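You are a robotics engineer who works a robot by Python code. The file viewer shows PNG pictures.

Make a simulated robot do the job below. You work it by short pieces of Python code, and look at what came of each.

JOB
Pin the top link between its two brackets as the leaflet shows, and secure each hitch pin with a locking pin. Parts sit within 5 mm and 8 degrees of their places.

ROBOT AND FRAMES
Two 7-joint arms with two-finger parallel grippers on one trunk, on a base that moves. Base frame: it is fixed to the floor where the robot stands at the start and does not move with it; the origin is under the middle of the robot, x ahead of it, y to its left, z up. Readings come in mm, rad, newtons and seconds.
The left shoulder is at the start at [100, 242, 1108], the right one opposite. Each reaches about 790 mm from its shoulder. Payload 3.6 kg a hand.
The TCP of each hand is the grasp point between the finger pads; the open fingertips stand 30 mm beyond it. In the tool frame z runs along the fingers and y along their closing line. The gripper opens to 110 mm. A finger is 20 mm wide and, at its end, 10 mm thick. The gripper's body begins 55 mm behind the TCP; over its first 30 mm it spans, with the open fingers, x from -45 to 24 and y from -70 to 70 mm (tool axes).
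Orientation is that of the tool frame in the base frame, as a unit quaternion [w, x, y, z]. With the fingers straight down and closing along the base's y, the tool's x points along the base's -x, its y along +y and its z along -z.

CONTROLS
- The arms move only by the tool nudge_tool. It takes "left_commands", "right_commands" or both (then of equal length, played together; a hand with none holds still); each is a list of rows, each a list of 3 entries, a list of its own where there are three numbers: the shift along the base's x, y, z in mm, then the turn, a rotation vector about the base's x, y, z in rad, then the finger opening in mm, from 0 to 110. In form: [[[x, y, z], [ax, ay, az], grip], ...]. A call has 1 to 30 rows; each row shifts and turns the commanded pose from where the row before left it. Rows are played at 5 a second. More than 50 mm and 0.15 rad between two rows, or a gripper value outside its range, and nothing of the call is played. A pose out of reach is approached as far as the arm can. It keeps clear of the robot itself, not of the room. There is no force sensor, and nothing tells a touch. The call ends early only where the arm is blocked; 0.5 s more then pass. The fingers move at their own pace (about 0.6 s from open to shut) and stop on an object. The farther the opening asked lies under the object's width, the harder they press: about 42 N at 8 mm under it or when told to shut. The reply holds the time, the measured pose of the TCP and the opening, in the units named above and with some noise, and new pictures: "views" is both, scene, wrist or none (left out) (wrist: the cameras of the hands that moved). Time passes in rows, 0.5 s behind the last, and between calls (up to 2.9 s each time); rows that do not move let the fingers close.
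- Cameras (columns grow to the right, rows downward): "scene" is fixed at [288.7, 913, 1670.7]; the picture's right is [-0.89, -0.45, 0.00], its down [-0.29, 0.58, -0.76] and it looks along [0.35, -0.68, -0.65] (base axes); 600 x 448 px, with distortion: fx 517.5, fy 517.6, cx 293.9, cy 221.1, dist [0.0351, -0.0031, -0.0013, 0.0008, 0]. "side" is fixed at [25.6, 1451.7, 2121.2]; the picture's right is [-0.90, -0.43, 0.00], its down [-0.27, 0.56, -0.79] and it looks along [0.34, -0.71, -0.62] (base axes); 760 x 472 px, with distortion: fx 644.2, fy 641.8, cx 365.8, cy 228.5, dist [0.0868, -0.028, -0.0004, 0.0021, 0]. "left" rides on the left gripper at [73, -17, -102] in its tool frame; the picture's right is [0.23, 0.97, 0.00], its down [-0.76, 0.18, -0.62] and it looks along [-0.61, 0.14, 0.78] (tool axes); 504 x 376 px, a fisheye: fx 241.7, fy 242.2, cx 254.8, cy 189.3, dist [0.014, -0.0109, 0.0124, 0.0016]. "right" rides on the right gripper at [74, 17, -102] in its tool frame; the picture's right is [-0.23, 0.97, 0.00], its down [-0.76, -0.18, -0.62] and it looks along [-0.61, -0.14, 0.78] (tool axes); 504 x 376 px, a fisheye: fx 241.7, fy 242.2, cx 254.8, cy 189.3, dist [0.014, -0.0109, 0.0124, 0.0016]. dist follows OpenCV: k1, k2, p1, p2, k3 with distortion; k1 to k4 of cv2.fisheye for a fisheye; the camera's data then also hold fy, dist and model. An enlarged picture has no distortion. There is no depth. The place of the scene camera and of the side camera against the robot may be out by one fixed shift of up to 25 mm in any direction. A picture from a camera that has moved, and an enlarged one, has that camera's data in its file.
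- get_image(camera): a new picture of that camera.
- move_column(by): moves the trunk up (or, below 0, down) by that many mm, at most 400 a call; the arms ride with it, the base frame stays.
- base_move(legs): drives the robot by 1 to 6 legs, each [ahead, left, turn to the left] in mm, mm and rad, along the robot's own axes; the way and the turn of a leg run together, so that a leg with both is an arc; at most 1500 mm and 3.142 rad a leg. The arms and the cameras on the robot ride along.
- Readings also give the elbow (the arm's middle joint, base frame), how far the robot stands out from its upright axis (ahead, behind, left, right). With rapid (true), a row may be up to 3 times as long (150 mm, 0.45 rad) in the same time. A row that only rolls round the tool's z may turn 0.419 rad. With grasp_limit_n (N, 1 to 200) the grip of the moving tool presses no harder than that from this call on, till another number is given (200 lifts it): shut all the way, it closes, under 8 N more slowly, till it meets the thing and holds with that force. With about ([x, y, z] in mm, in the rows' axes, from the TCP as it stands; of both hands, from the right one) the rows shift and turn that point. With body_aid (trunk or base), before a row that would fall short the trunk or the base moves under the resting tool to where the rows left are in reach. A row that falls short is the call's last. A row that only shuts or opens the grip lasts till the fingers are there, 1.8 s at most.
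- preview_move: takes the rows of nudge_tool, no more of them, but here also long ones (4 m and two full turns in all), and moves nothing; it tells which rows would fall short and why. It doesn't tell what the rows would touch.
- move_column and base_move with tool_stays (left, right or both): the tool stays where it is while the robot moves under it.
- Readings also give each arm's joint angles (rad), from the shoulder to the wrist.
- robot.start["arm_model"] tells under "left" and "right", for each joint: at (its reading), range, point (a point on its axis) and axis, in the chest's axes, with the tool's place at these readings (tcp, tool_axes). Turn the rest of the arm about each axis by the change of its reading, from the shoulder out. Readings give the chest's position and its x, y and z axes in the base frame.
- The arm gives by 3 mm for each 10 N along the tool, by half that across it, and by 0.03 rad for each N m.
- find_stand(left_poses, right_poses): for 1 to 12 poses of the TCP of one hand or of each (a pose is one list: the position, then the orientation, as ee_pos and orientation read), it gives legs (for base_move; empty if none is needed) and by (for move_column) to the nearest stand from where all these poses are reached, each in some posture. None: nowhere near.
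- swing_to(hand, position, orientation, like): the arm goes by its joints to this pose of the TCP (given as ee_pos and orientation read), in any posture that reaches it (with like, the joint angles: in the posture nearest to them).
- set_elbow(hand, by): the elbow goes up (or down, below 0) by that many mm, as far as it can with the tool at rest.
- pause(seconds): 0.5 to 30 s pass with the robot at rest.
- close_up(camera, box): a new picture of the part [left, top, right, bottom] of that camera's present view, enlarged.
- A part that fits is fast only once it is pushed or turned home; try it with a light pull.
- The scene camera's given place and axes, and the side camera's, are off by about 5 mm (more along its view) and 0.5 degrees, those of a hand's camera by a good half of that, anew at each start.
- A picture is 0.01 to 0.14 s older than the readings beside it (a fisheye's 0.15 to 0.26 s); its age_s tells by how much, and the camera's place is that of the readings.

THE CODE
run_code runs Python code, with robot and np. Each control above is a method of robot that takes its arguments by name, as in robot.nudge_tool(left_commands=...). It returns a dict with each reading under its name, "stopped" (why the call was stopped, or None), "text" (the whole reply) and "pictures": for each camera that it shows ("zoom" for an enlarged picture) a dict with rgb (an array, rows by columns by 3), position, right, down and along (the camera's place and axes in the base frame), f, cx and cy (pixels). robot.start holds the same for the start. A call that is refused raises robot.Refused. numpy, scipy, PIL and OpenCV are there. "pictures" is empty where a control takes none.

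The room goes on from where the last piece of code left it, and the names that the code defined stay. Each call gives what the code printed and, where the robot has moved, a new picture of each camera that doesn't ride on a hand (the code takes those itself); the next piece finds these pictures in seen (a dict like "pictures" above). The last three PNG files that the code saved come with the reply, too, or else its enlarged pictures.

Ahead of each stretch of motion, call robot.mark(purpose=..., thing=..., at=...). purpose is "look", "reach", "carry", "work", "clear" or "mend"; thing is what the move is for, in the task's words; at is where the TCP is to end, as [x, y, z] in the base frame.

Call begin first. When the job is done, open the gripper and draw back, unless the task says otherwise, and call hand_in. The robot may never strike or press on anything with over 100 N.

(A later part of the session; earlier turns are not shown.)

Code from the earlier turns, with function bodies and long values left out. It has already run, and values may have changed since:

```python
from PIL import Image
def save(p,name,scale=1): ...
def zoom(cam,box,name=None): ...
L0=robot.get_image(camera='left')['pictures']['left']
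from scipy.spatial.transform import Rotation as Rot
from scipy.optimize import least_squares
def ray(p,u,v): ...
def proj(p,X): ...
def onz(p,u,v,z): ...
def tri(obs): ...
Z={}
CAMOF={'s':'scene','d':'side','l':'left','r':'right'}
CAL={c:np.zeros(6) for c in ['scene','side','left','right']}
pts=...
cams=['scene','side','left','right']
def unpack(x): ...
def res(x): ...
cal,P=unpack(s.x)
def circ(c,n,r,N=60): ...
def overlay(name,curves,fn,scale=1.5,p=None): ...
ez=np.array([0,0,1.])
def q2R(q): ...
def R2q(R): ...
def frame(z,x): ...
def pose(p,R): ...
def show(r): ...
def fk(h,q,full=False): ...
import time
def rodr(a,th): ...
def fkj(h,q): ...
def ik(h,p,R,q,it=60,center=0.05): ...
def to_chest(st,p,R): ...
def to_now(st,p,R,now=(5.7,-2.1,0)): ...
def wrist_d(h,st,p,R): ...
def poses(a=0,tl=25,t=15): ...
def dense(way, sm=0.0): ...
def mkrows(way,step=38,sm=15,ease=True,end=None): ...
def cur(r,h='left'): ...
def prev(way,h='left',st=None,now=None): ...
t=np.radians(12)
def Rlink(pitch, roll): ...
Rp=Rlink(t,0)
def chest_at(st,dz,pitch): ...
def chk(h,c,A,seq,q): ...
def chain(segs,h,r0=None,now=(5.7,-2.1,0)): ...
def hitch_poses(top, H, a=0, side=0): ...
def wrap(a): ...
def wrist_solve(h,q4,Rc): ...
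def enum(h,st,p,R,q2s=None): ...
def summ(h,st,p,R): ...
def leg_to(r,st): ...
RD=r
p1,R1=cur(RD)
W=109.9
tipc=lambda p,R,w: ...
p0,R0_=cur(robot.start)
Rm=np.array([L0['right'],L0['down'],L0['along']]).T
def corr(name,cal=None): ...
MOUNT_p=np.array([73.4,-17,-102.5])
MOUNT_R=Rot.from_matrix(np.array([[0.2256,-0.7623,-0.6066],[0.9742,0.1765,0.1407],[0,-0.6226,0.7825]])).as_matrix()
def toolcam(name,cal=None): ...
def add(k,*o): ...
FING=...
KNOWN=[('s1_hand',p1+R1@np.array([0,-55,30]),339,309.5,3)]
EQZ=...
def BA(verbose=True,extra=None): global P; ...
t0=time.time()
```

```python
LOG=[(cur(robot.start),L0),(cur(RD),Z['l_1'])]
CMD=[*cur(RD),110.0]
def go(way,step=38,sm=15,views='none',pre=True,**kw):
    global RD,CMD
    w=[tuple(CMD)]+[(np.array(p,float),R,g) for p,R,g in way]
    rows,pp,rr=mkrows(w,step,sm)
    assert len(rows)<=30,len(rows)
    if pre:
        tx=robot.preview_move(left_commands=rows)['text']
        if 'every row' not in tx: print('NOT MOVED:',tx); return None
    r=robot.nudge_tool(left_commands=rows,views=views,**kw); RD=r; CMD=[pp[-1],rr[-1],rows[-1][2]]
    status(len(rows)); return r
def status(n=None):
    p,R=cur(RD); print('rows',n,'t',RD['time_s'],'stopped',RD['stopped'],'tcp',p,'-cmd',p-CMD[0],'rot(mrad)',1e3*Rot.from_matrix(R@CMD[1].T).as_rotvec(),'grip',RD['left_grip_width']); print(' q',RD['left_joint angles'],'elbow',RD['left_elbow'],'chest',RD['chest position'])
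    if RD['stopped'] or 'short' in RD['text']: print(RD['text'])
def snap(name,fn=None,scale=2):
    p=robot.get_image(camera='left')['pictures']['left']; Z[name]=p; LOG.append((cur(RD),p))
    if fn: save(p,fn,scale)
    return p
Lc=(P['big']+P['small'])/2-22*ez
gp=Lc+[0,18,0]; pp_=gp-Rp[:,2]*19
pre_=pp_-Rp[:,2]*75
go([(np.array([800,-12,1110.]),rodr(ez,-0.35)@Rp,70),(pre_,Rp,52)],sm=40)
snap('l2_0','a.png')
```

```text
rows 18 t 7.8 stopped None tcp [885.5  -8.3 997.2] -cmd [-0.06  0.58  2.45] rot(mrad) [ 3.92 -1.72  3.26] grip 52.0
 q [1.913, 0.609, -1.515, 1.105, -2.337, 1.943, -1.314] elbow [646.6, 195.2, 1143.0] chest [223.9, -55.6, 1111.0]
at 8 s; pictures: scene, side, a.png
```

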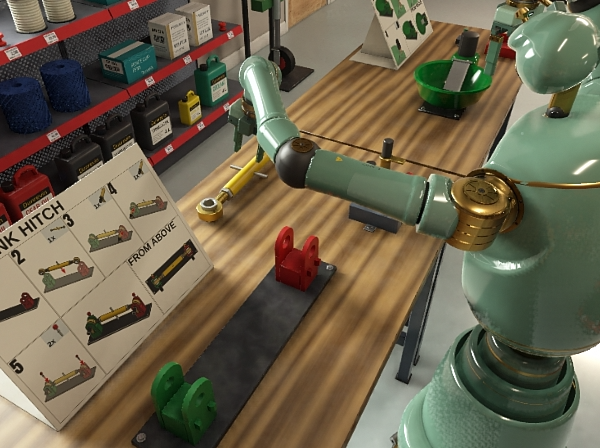

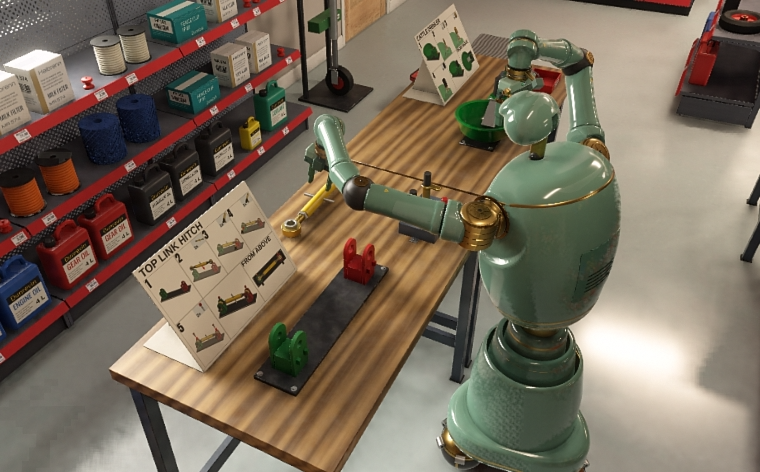

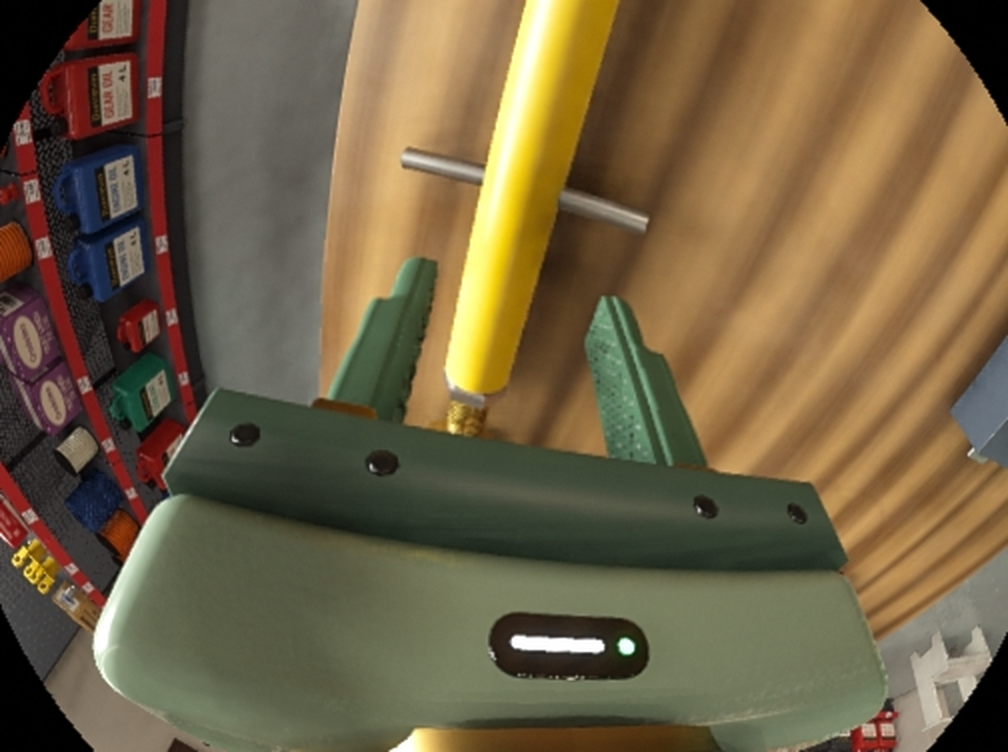

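```python
def cyl_edges(p,a,b,r,n=12):
    o=p['position']; u=(b-a)/np.linalg.norm(b-a); v=(o-a)-u*((o-a)@u); d=np.linalg.norm(v); v/=d; w=np.cross(u,v); c=r/d; s=np.sqrt(1-c*c)
    return [np.linspace(a+r*(c*v+k*s*w),b+r*(c*v+k*s*w),n) for k in(1,-1)]
def link_curves(p,c,u,e):
    f=np.cross(u,e); cs=cyl_edges(p,c-108*u,c+108*u,16)+cyl_edges(p,c-55*f,c+55*f,4.5)+[circ(c+s*55*f,f,4.5) for s in(1,-1)]+[circ(c+s*108*u,u,16) for s in(1,-1)]
    for s,rb,rs,rr in[(1,13,19,30),(-1,10,16,26)]:
        E=c+s*179.2*u
        for k in(1,-1): cs+=[circ(E+k*22*e,e,rs),circ(E+k*11*e,e,rr)]
    return cs
Z['l2_t']=zoom('left',[185,20,340,225])
u_=(P['big']-P['small']);u_/=np.linalg.norm(u_)
overlay('l2_t',link_curves(corr('l2_t'),Lc,u_,ez),'a.png',2)
for (p,R),pic in LOG:
    Rm=np.array([pic['right'],pic['down'],pic['along']]).T; print(R.T@(pic['position']-p),1e3*Rot.from_matrix(MOUNT_R.T@R.T@Rm).as_rotvec())
Z['s2_h']=zoom('scene',[205,100,295,200])
overlay('s2_h',tipc(*cur(RD),52),'b.png',1.5)
```

```text
[  73.87  -16.6  -103.6 ] [ 0.07 -1.55  0.64]
[  75.19  -17.08 -104.7 ] [-0.12  1.71 -0.52]
[  72.87  -16.73 -103.99] [ 0.6   0.9  -0.19]
at 8 s; pictures: a.png, b.png
```

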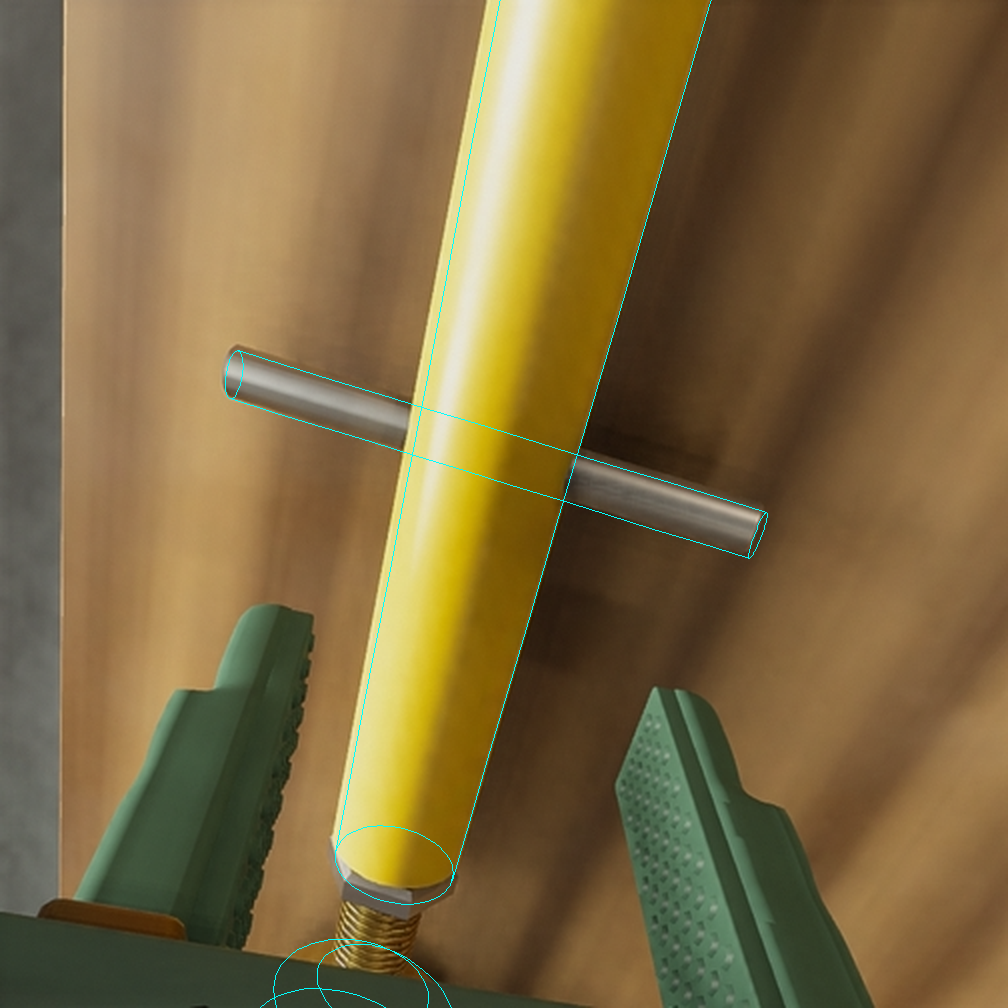

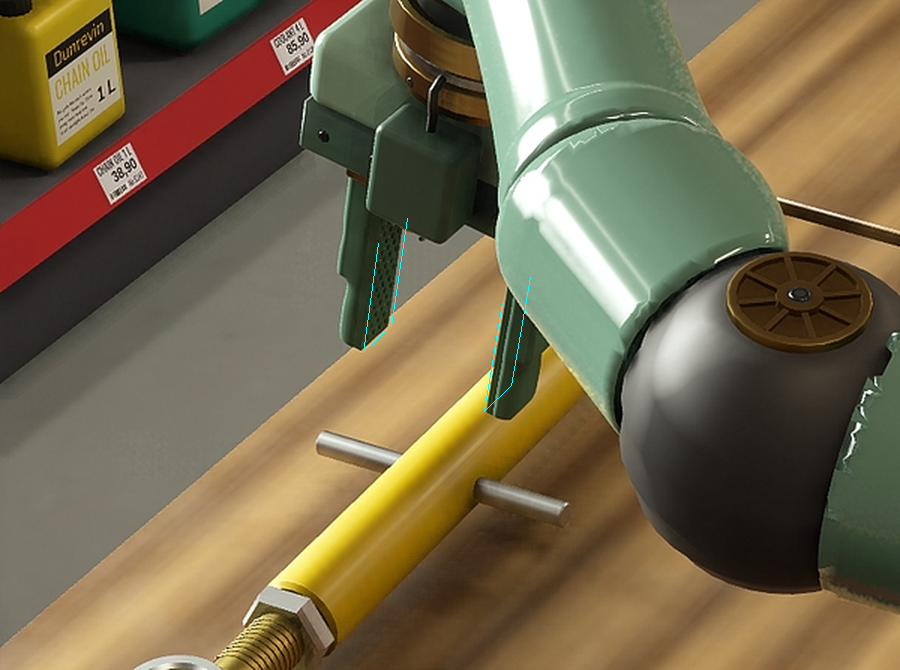

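```python
def upd_mount():
    global MOUNT_p,MOUNT_R
    ps=[];rs=[]
    for (p,R),pic in LOG:
        Rm=np.array([pic['right'],pic['down'],pic['along']]).T; ps.append(R.T@(pic['position']-p)); rs.append(R.T@Rm)
    MOUNT_p=np.mean(ps,0); MOUNT_R=Rot.from_matrix(np.array(rs)).mean().as_matrix()
def tool_of(pic):
    R=Rot.from_matrix(np.array([pic['right'],pic['down'],pic['along']]).T).as_matrix()@MOUNT_R.T
    return np.array(pic['position'])-R@MOUNT_p,R
def sync(pic):
    p,R=tool_of(pic); print('sync',p-CMD[0],1e3*Rot.from_matrix(R@CMD[1].T).as_rotvec()); CMD[0]=p;CMD[1]=R
def grip(g,n=1,**kw):
    global RD
    RD=robot.nudge_tool(left_commands=[[[0,0,0],[0,0,0],g]]*n,**kw); CMD[2]=g; status()
upd_mount(); sync(Z['l2_0'])
pp_=gp+[0.7,0,0]-Rp[:,2]*19
go([(pp_,Rp,50)],step=25)
grip(0)
snap('l3_0','a.png')
```

```text
sync [-0.17  1.63  2.29] [ 3.36 -1.5   3.62]
rows 5 t 9.2 stopped None tcp [901.3  -8.9 920.4] -cmd [-0.56 -0.02 -0.99] rot(mrad) [-2.22 -0.31 -5.92] grip 50.4
 q [1.759, 0.583, -1.489, 1.03, -2.328, 1.763, -1.272] elbow [649.0, 186.5, 1096.6] chest [223.9, -55.6, 1111.0]
rows None t 9.8 stopped None tcp [901.1 -10.7 920.5] -cmd [-0.76 -1.82 -0.89] rot(mrad) [-3.63 -1.72 -6.07] grip 33.4
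 q [1.761, 0.585, -1.489, 1.033, -2.33, 1.763, -1.271] elbow [650.3, 188.8, 1097.6] chest [224.1, -55.7, 1111.0]
at 10 s; pictures: scene, side, a.png
```

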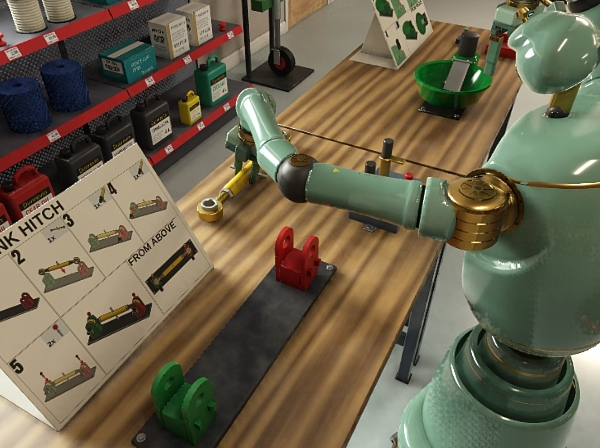

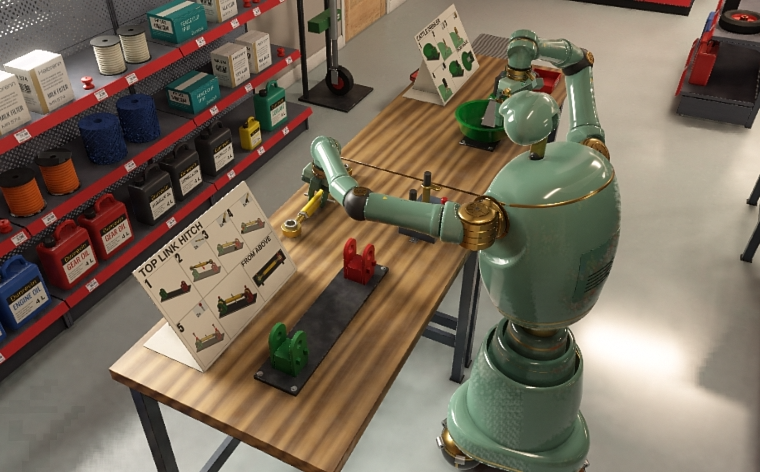

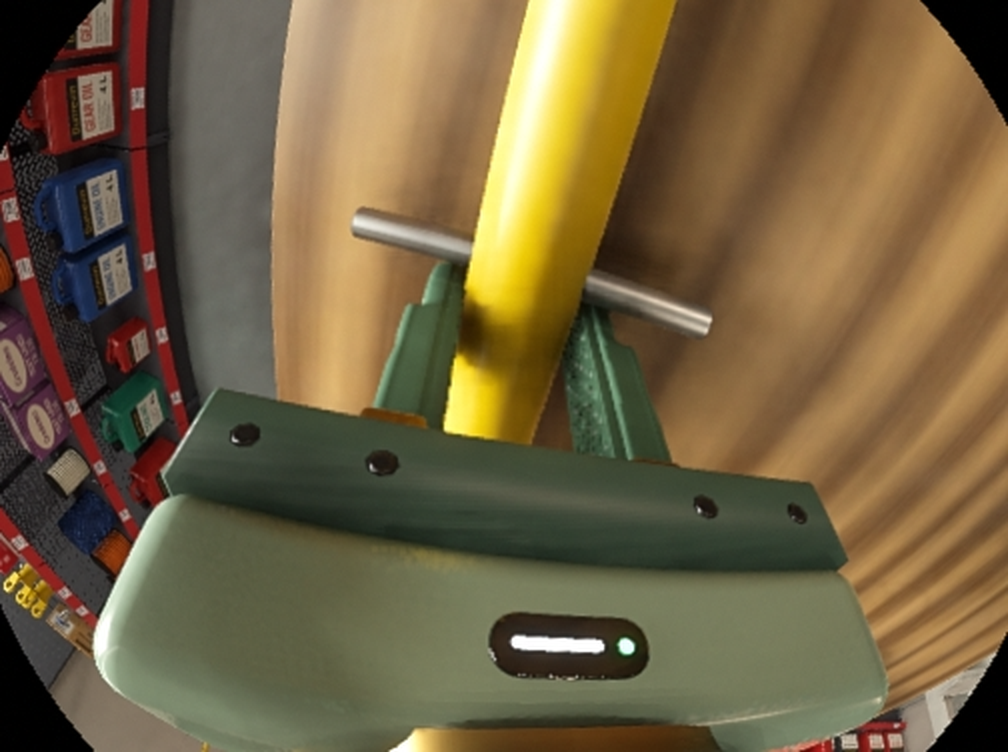

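```python
Z['l3_t']=zoom('left',[170,20,365,225]); Z['s3_big']=zoom('scene',[185,185,240,230])
robot.mark(purpose='carry',thing='top link',at=[615.,406.,985.])
go([(pp_+[-8,0,70],Rp,0)],step=22)
snap('l4_0'); Z['l4_t']=zoom('left',[170,20,365,225])
Image.fromarray(np.hstack([Z['l3_t']['rgb'],Z['l4_t']['rgb']])).save('a.png')
Z['s4_l']=zoom('scene',[175,130,275,215],'b.png')
print(tool_of(Z['l3_0']),tool_of(Z['l4_0']))
```

```text
rows 5 t 12.0 stopped None tcp [894.8  -9.5 990.3] -cmd [ 0.94 -0.62 -1.09] rot(mrad) [-4.89  2.65 -7.62] grip 33.4
 q [1.911, 0.593, -1.529, 1.061, -2.309, 1.906, -1.33] elbow [646.8, 192.4, 1140.0] chest [226.5, -54.6, 1111.2]
(array([901.44,  -9.18, 919.23]), array([[-0.01, -0.98,  0.21],
       [-1.  ,  0.01, -0.01],
       [ 0.  , -0.21, -0.98]])) (array([895.19,  -8.15, 988.64]), array([[-0.  , -0.98,  0.21],
       [-1.  ,  0.  , -0.01],
       [ 0.01, -0.21, -0.98]]))
at 12 s; pictures: scene, side, a.png, b.png
```

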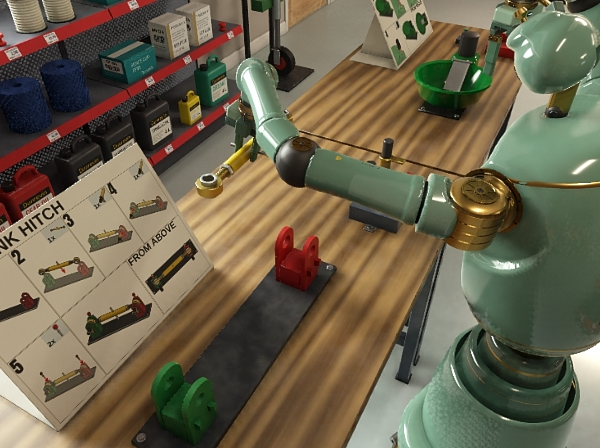

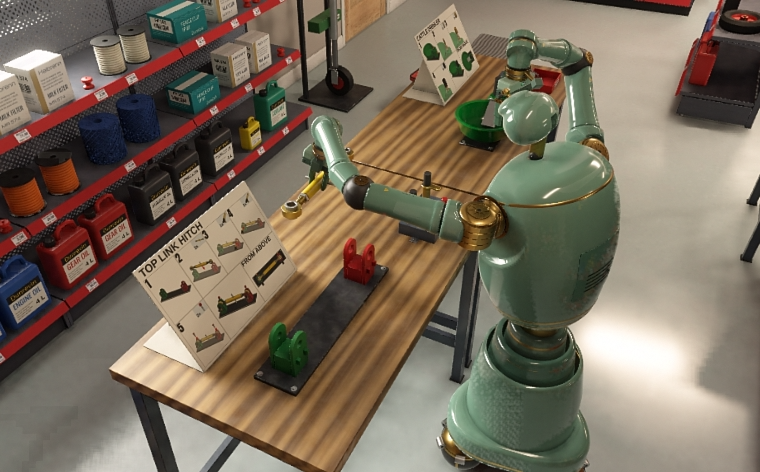

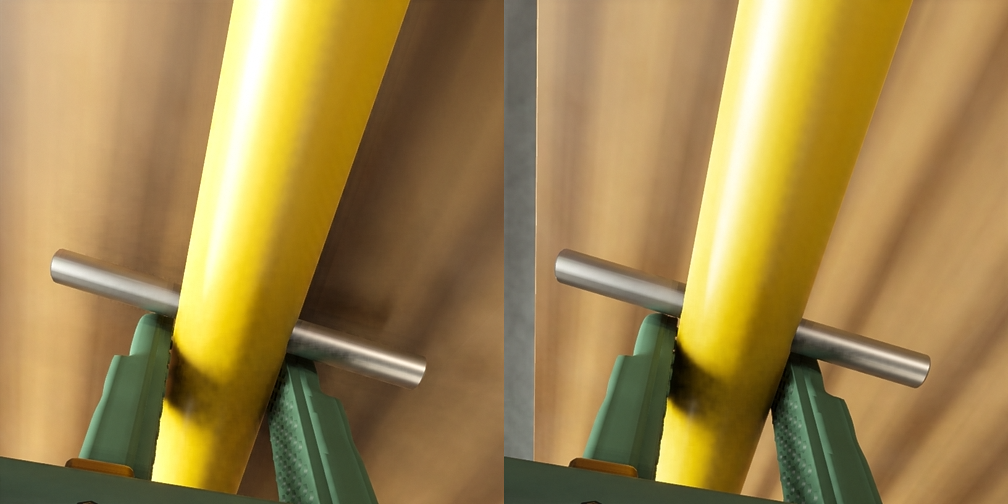

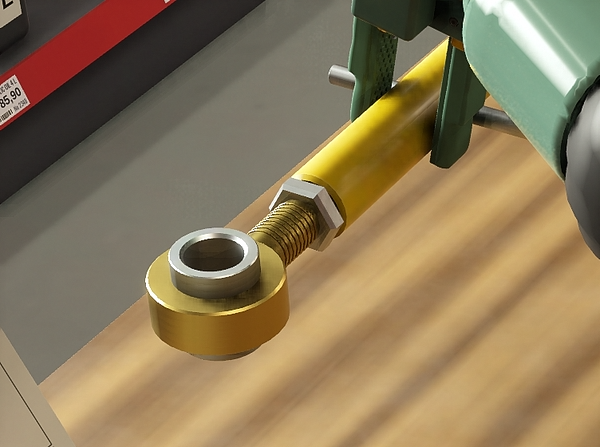

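```python
upd_mount()
pg,Rg=tool_of(Z['l3_0'])
LK_c=Rg.T@(Lc+[0.7,0,0]-pg); LK_u=Rg.T@u_; LK_e=Rg.T@ez; print(LK_c,LK_u,LK_e)
def link_spheres(p,R):
    c=p+R@LK_c;u=R@LK_u;e=R@LK_e;f=np.cross(u,e)
    return [(c+s*u,19) for s in np.arange(-150,151,15)]+[(c+180*u,33),(c-180*u,30)]+[(c+s*f,6) for s in(-52,-35,35,52)]
def boxd(X,c,hs,A=np.eye(3)):
    d=np.abs(A.T@(X-c))-hs; return np.linalg.norm(np.maximum(d,0))+min(d.max(),0)
RH=P['redhole_out'];GH=P['grnhole_out']; ay=(GH-RH)/np.linalg.norm(GH-RH); ay[2]=0; ax=np.cross(ay,ez); APL=np.array([ax,ay,ez]).T
lf_n=np.array([915-802,0,1177-881.]);lf_n/=np.linalg.norm(lf_n); ALF=np.array([np.cross([0.04,1,0],lf_n),[0.04,1,0],lf_n]).T
def obstacles():
    return {'red':(RH+33.5*ax-29*ez,np.array([33.5,30,59]),APL),'grn':(GH+33.5*ax-29*ez,np.array([33.5,30,59]),APL),
    'thin':(P['thin_top']-54*ez,np.array([14,14,54]),np.eye(3)),'thick':(P['thick_top']-54*ez,np.array([16,16,54]),np.eye(3)),
    'block':(np.array([549,-80,920.]),np.array([62,92,39]),np.eye(3)),'leaf':(np.array([867,505,1029.]),np.array([3,212,160]),ALF),'table':(np.array([700,0,831.]),np.array([310,900,50]),np.eye(3))}
def clear(pp,rr,sph):
    out={}
    for k,o in obstacles().items(): out[k]=round(min(boxd(X,*o)-r for p,R in zip(pp,rr) for X,r in sph(p,R)))
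    return out
stB=(-10,-105,-0.08); stN=tuple(RD['robot x, y, heading'])
w1=[(np.array([860,-5,1080.]),Rlink(t,0.25),0),(np.array([790,10,1125.]),Rlink(0.2,1.3),0)]
rows,pp,rr=mkrows([tuple(CMD)]+w1,34,30); print(len(rows),clear(pp,rr,link_spheres))
bp=[to_now(stN,pp[-1],rr[-1],now=tuple(np.array(stN)*(1-s)+np.array(stB)*s)) for s in np.linspace(0,1,12)]
print(bp[-1][0],clear([b[0] for b in bp],[b[1] for b in bp],link_spheres))
def link_target(dz=0,dx=0,dy=0):
    Rw=np.array([-ay,-ax,np.cross(-ay,-ax)]).T; Rl=np.array([LK_u,LK_e,np.cross(LK_u,LK_e)]).T; R=Rw@Rl.T
    c=(RH+GH)/2+33.5*ax+dz*ez+dx*ax+dy*ay; return c-R@LK_c,R
ph,Rq=link_target(66); print(ph,Rq)
w2=[(np.array([600,270,1135.]),Rlink(0.45,2.85),0),(np.array([612,390,1105.]),Rlink(1.05,np.pi-0.02),0),(ph,Rq,0)]
rows,pp,rr=mkrows([(*bp[-1],0)]+w2,36,30); print(len(rows),clear(pp,rr,link_spheres))
print(chain([(stN,[w[:2] for w in w1]),(stB,[w[:2] for w in w2]+[link_target(0)])],'left',RD,stN))
```

```text
[17.02 -1.   17.68] [-1.    0.01 -0.01] [ 0.   -0.21 -0.98]
14 {'red': 90, 'grn': 412, 'thin': 57, 'thick': 149, 'block': 96, 'leaf': 106, 'table': 61}
[ 583.95  127.82 1125.  ] {'red': 92, 'grn': 398, 'thin': 55, 'thick': 149, 'block': 95, 'leaf': 159, 'table': 164}
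[ 616.21  408.57 1052.05] [[ 0.03  0.21  0.98]
 [ 1.   -0.01 -0.02]
 [ 0.01  0.98 -0.21]]
20 {'red': 3, 'grn': 6, 'thin': 98, 'thick': 195, 'block': 113, 'leaf': 104, 'table': 109}
every row is in reach
at 12 s; pictures: scene, side
```

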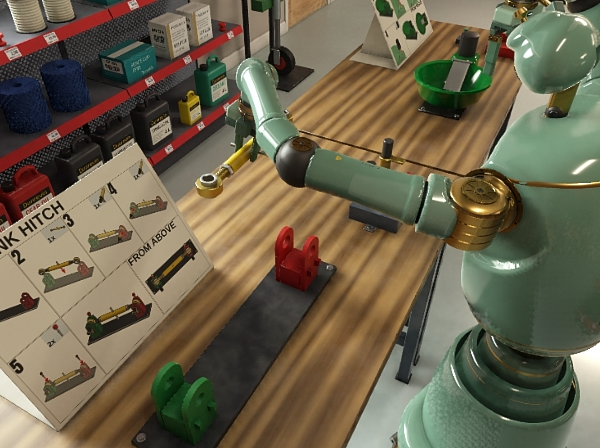

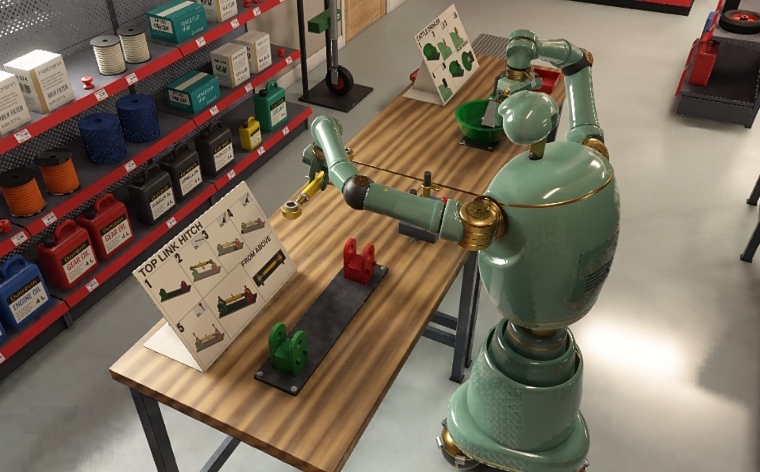

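```python
sync(Z['l4_0'])
go(w1,step=34,sm=30)
def drive(st):
    global RD
    lg=leg_to(RD,st); print(lg); RD=robot.base_move(legs=[lg]); CMD[0],CMD[1]=cur(RD); status(); print(RD['robot x, y, heading'])
drive(stB)
snap('l5_0','a.png'); Z['r5_0']=robot.get_image(camera='right')['pictures']['right']; save(Z['r5_0'],'b.png',2)
```

```text
sync [ 1.19  0.16 -2.16] [-5.37  2.36 -4.28]
rows 14 t 15.3 stopped None tcp [ 787.7    7.7 1126.4] -cmd [-2.3 -2.3  1.4] rot(mrad) [-1.99  6.19 -1.55] grip 33.4
 q [2.168, 0.744, -1.468, 1.466, -2.402, 2.374, -0.038] elbow [625.7, 245.4, 1200.7] chest [225.9, -53.5, 1111.3]
[-139.9151371195653, -117.07295009232193, 0.319]
rows None t 17.5 stopped None tcp [ 582.8  128.7 1125.5] -cmd [0. 0. 0.] rot(mrad) [0. 0. 0.] grip 33.4
 q [2.168, 0.742, -1.468, 1.464, -2.402, 2.375, -0.042] elbow [350.2, 299.6, 1200.8] chest [70.3, -109.1, 1111.3]
[-14.8, -103.7, -0.082]
at 17 s; pictures: scene, side, a.png, b.png
```

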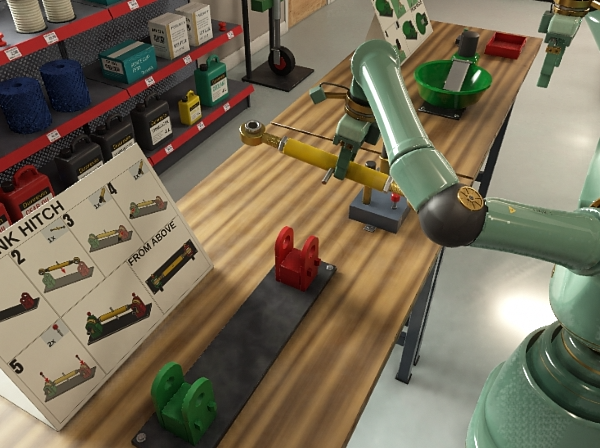

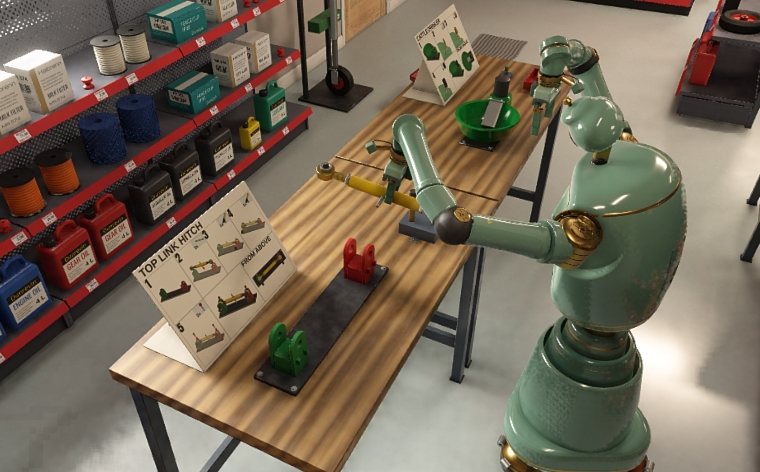

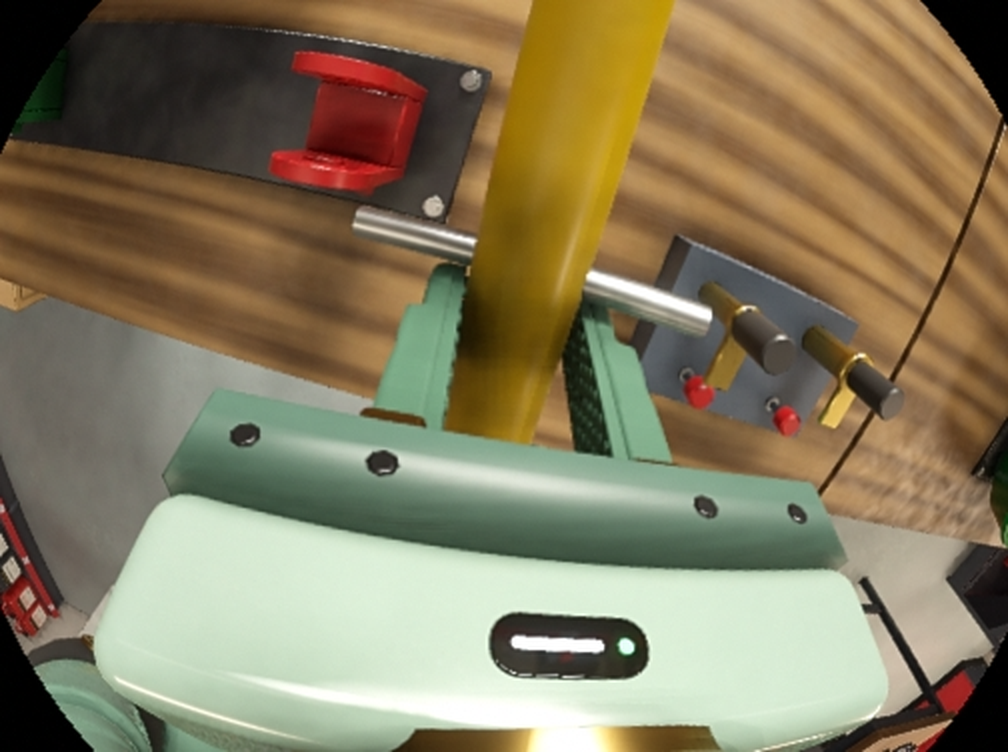

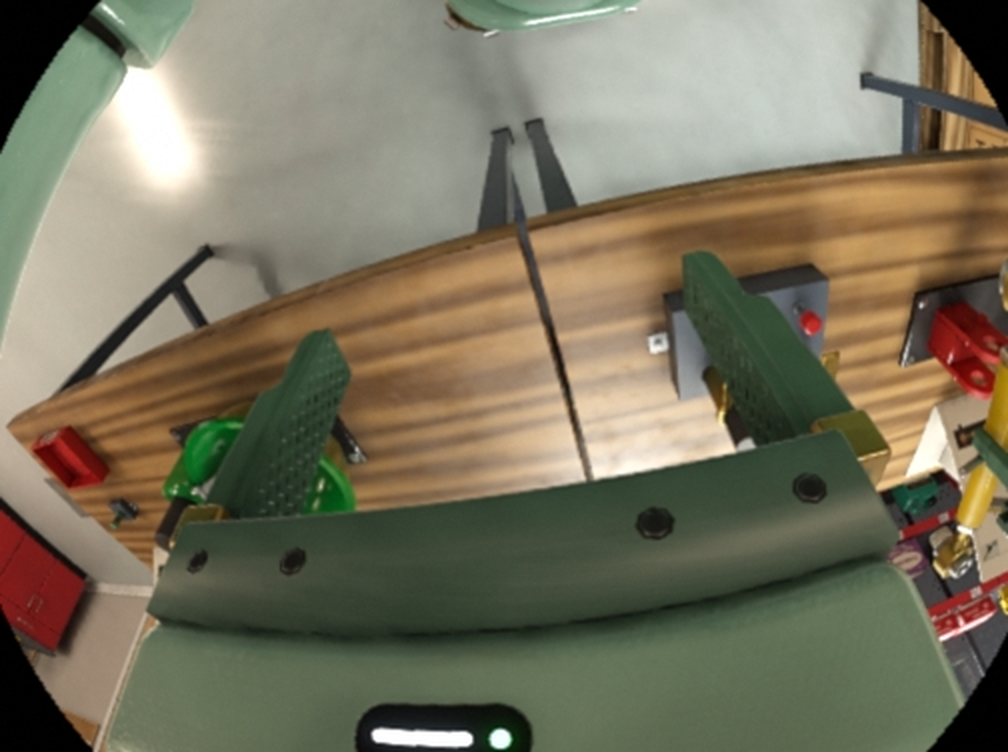

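```python
Z['l5_red']=zoom('left',[128,12,252,118],'a.png')
Z['l5_blk']=zoom('left',[315,110,458,225],'b.png')
Z['s5_l']=zoom('scene',[232,105,400,205],'c.png')
Z['d5_l']=zoom('side',[308,150,425,220])
Z['l5_t']=zoom('left',[170,20,365,225])
```

```text
at 17 s; pictures: a.png, b.png, c.png
```

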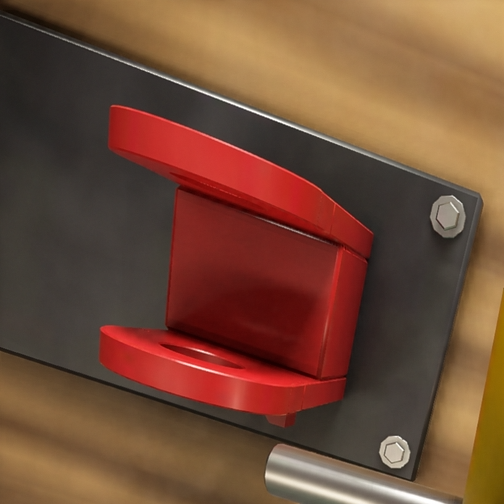

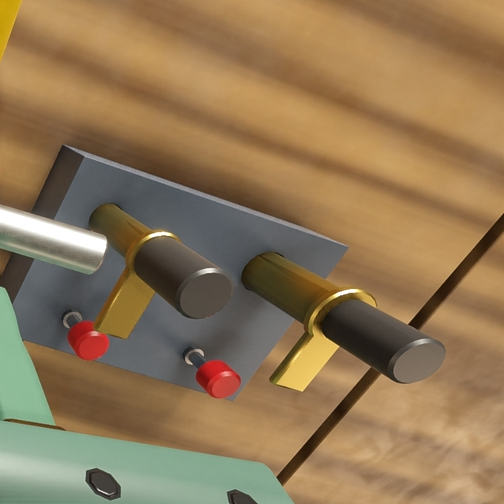

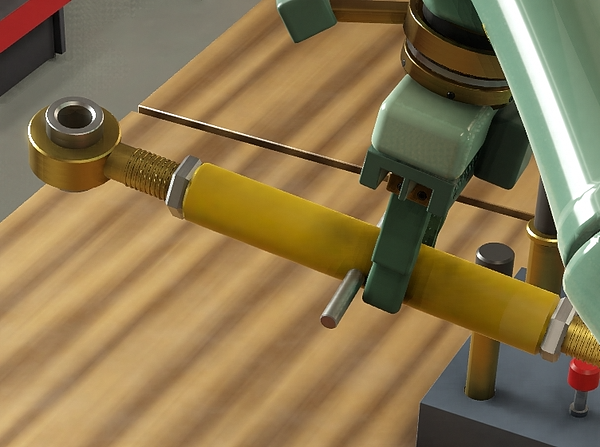

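```python
upd_mount()
add('bolt1',('l5_red',395,451)); add('bolt4',('l5_red',448,215),('l1_red',52,349))
add('thin_top',('l5_blk',205,293)); add('thick_top',('l5_blk',416,361)); add('knobA',('l5_blk',90,345)); add('knobB',('l5_blk',221,383))
add('c3',('l5_blk',84,152)); add('c3b',('l5_blk',63,145)); add('c2',('l5_blk',348,247)); add('c1',('l5_blk',233,402))
add('sad_fm',('l5_red',335,245),('s_red',268,173),('l1_red',162,340),('d_red',327,183))
add('sad_fp',('l5_red',176,187),('s_red',197,263),('d_red',267,261))
add('sad_nm',('l5_red',320,376),('l1_red',185,257)); add('sad_np',('l5_red',166,326),('s_red',300,302),('d_red',357,285))
EQZ+=[('bolt1','bolt4'),('sad_fm','sad_fp'),('sad_fm','sad_nm'),('sad_fm','sad_np')]
KNOWN+=[('s2_h',tool_of(Z['l2_0'])[0]+tool_of(Z['l2_0'])[1]@np.array([-9.8,-26,30]),364/1.5,349/1.5,3),('s2_h',tool_of(Z['l2_0'])[0]+tool_of(Z['l2_0'])[1]@np.array([-9.8,26,30]),485/1.5,411/1.5,3)]
BA()
RH=P['redhole_out'];GH=P['grnhole_out']; ay=(GH-RH);ay[2]=0;ay/=np.linalg.norm(ay); ax=np.cross(ay,ez); APL=np.array([ax,ay,ez]).T
def cheek_curves(H,rh,xs=(0,10,57,67)):
    cs=[]; th=np.linspace(0,np.pi,30)
    for x in xs:
        c=H+x*ax; cs+=[np.vstack([c+30*ay-87*ez,c+30*(np.outer(np.cos(th),ay)+np.outer(np.sin(th),ez)),c-30*ay-87*ez]),circ(c,ax,rh)]
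    return cs
overlay('l5_red',cheek_curves(RH,13.3),'a.png',2); overlay('l1_red',cheek_curves(RH,13.3),'b.png',2)
for k in P:
    if k.startswith(('sad','red','bolt','rb')): print(k,APL.T@(P[k]-RH))
```

```text
scene [-2.05 -2.76  1.44  6.11  0.23  2.25]
side [ 1.61  3.42 -0.64  2.45 -1.29  4.13]
left [-1.87  0.13 -2.78  3.07 -2.    2.52]
right [ 1.5  -2.83  5.94  5.05  0.51  1.51]
l [-0.16 -0.15  0.    0.35  0.57 -0.07]
l1 [ 0.56 -0.12 -0.04 -0.35 -0.53 -0.28]
l5 [-0.14 -0.02  1.9   0.19 -0.01  0.3 ]
r [-0.17  0.3  -0.11  0.14  0.67  0.97]
r1 [ 0.1  -0.21 -0.16 -0.08 -0.32 -1.1 ]
S [ 3.2   1.44 -4.62]
rms 0.7181355719014482 outliers [('d_red', 'sad_fp', array([ 0.49, -3.25])), ('l5_blk', 'knobB', array([2.57, 0.47])), ('l5_blk', 'c1', array([-1.  , -2.76])), ('l5_blk', 'c3', array([0.89, 3.22]))]
thin_top [ 580.92  -22.71 1027.08] [0.62 0.69 0.97]
thick_top [ 577.49 -132.77 1027.08] [0.68 0.88 0.98]
knobA [515.99 -31.04 956.81] [0.63 0.75 1.14]
knobB [ 512.96 -120.82  956.71] [0.67 0.84 1.14]
c1 [ 486.88 -168.7   918.9 ] [0.7  0.94 1.17]
c1b [ 487.   -168.65  879.51] [0.72 0.94 1.26]
c2 [ 604.92 -172.52  918.91] [0.89 1.09 1.2 ]
c3 [611.28   6.31 918.89] [0.68 0.71 1.18]
c3b [611.22   6.31 879.5 ] [0.69 0.72 1.28]
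tab [552.25  20.24 884.67] [0.66 0.76 1.36]
bolt1 [579.29 189.16 894.07] [0.69 0.65 1.27]
bolt2 [594.32 663.65 893.97] [1.41 1.61 1.31]
bolt3 [689.72 661.06 894.09] [1.55 1.57 1.3 ]
rb1 [596.48 275.71 892.07] [0.82 0.76 1.26]
rb2 [595.07 217.19 892.06] [0.77 0.72 1.27]
redhole_out [595.07 246.81 979.78] [0.79 0.73 1.1 ]
redhole_far_in [652.41 244.84 979.66] [0.86 0.76 1.11]
grnhole_out [606.5  605.64 979.77] [1.35 1.47 1.13]
grnhole_far_in [663.49 604.1  979.77] [1.43 1.46 1.17]
c4 [492.38   9.55 918.9 ] [0.6  0.67 1.18]
c4b [492.35   9.6  879.5 ] [0.61 0.67 1.27]
big [905.93 151.58 923.  ] [1.45 1.17 1.38]
small [ 906.06 -207.38  922.93] [1.41 1.68 1.39]
bolt4 [674.59 186.16 894.1 ] [0.86 0.74 1.3 ]
sad_fm [649.75 217.44 941.39] [0.79 0.71 1.16]
sad_fp [651.37 273.95 941.28] [0.86 0.81 1.17]
sad_nm [605.61 216.91 941.38] [0.78 0.84 1.18]
sad_np [607.27 274.63 941.56] [0.81 0.81 1.18]
bolt1 [-13.94 -58.12 -85.71]
bolt2 [-14.02 416.6  -85.81]
bolt3 [ 81.42 417.05 -85.69]
rb1 [  0.49  28.92 -87.71]
rb2 [  0.95 -29.61 -87.72]
redhole_out [0. 0. 0.]
redhole_far_in [57.38 -0.15 -0.12]
bolt4 [ 81.41 -58.09 -85.68]
sad_fm [ 55.58 -27.61 -38.39]
sad_fp [ 55.41  28.91 -38.5 ]
sad_nm [ 11.48 -29.55 -38.4 ]
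sad_np [ 11.31  28.19 -38.22]
at 17 s; pictures: a.png, b.png
```

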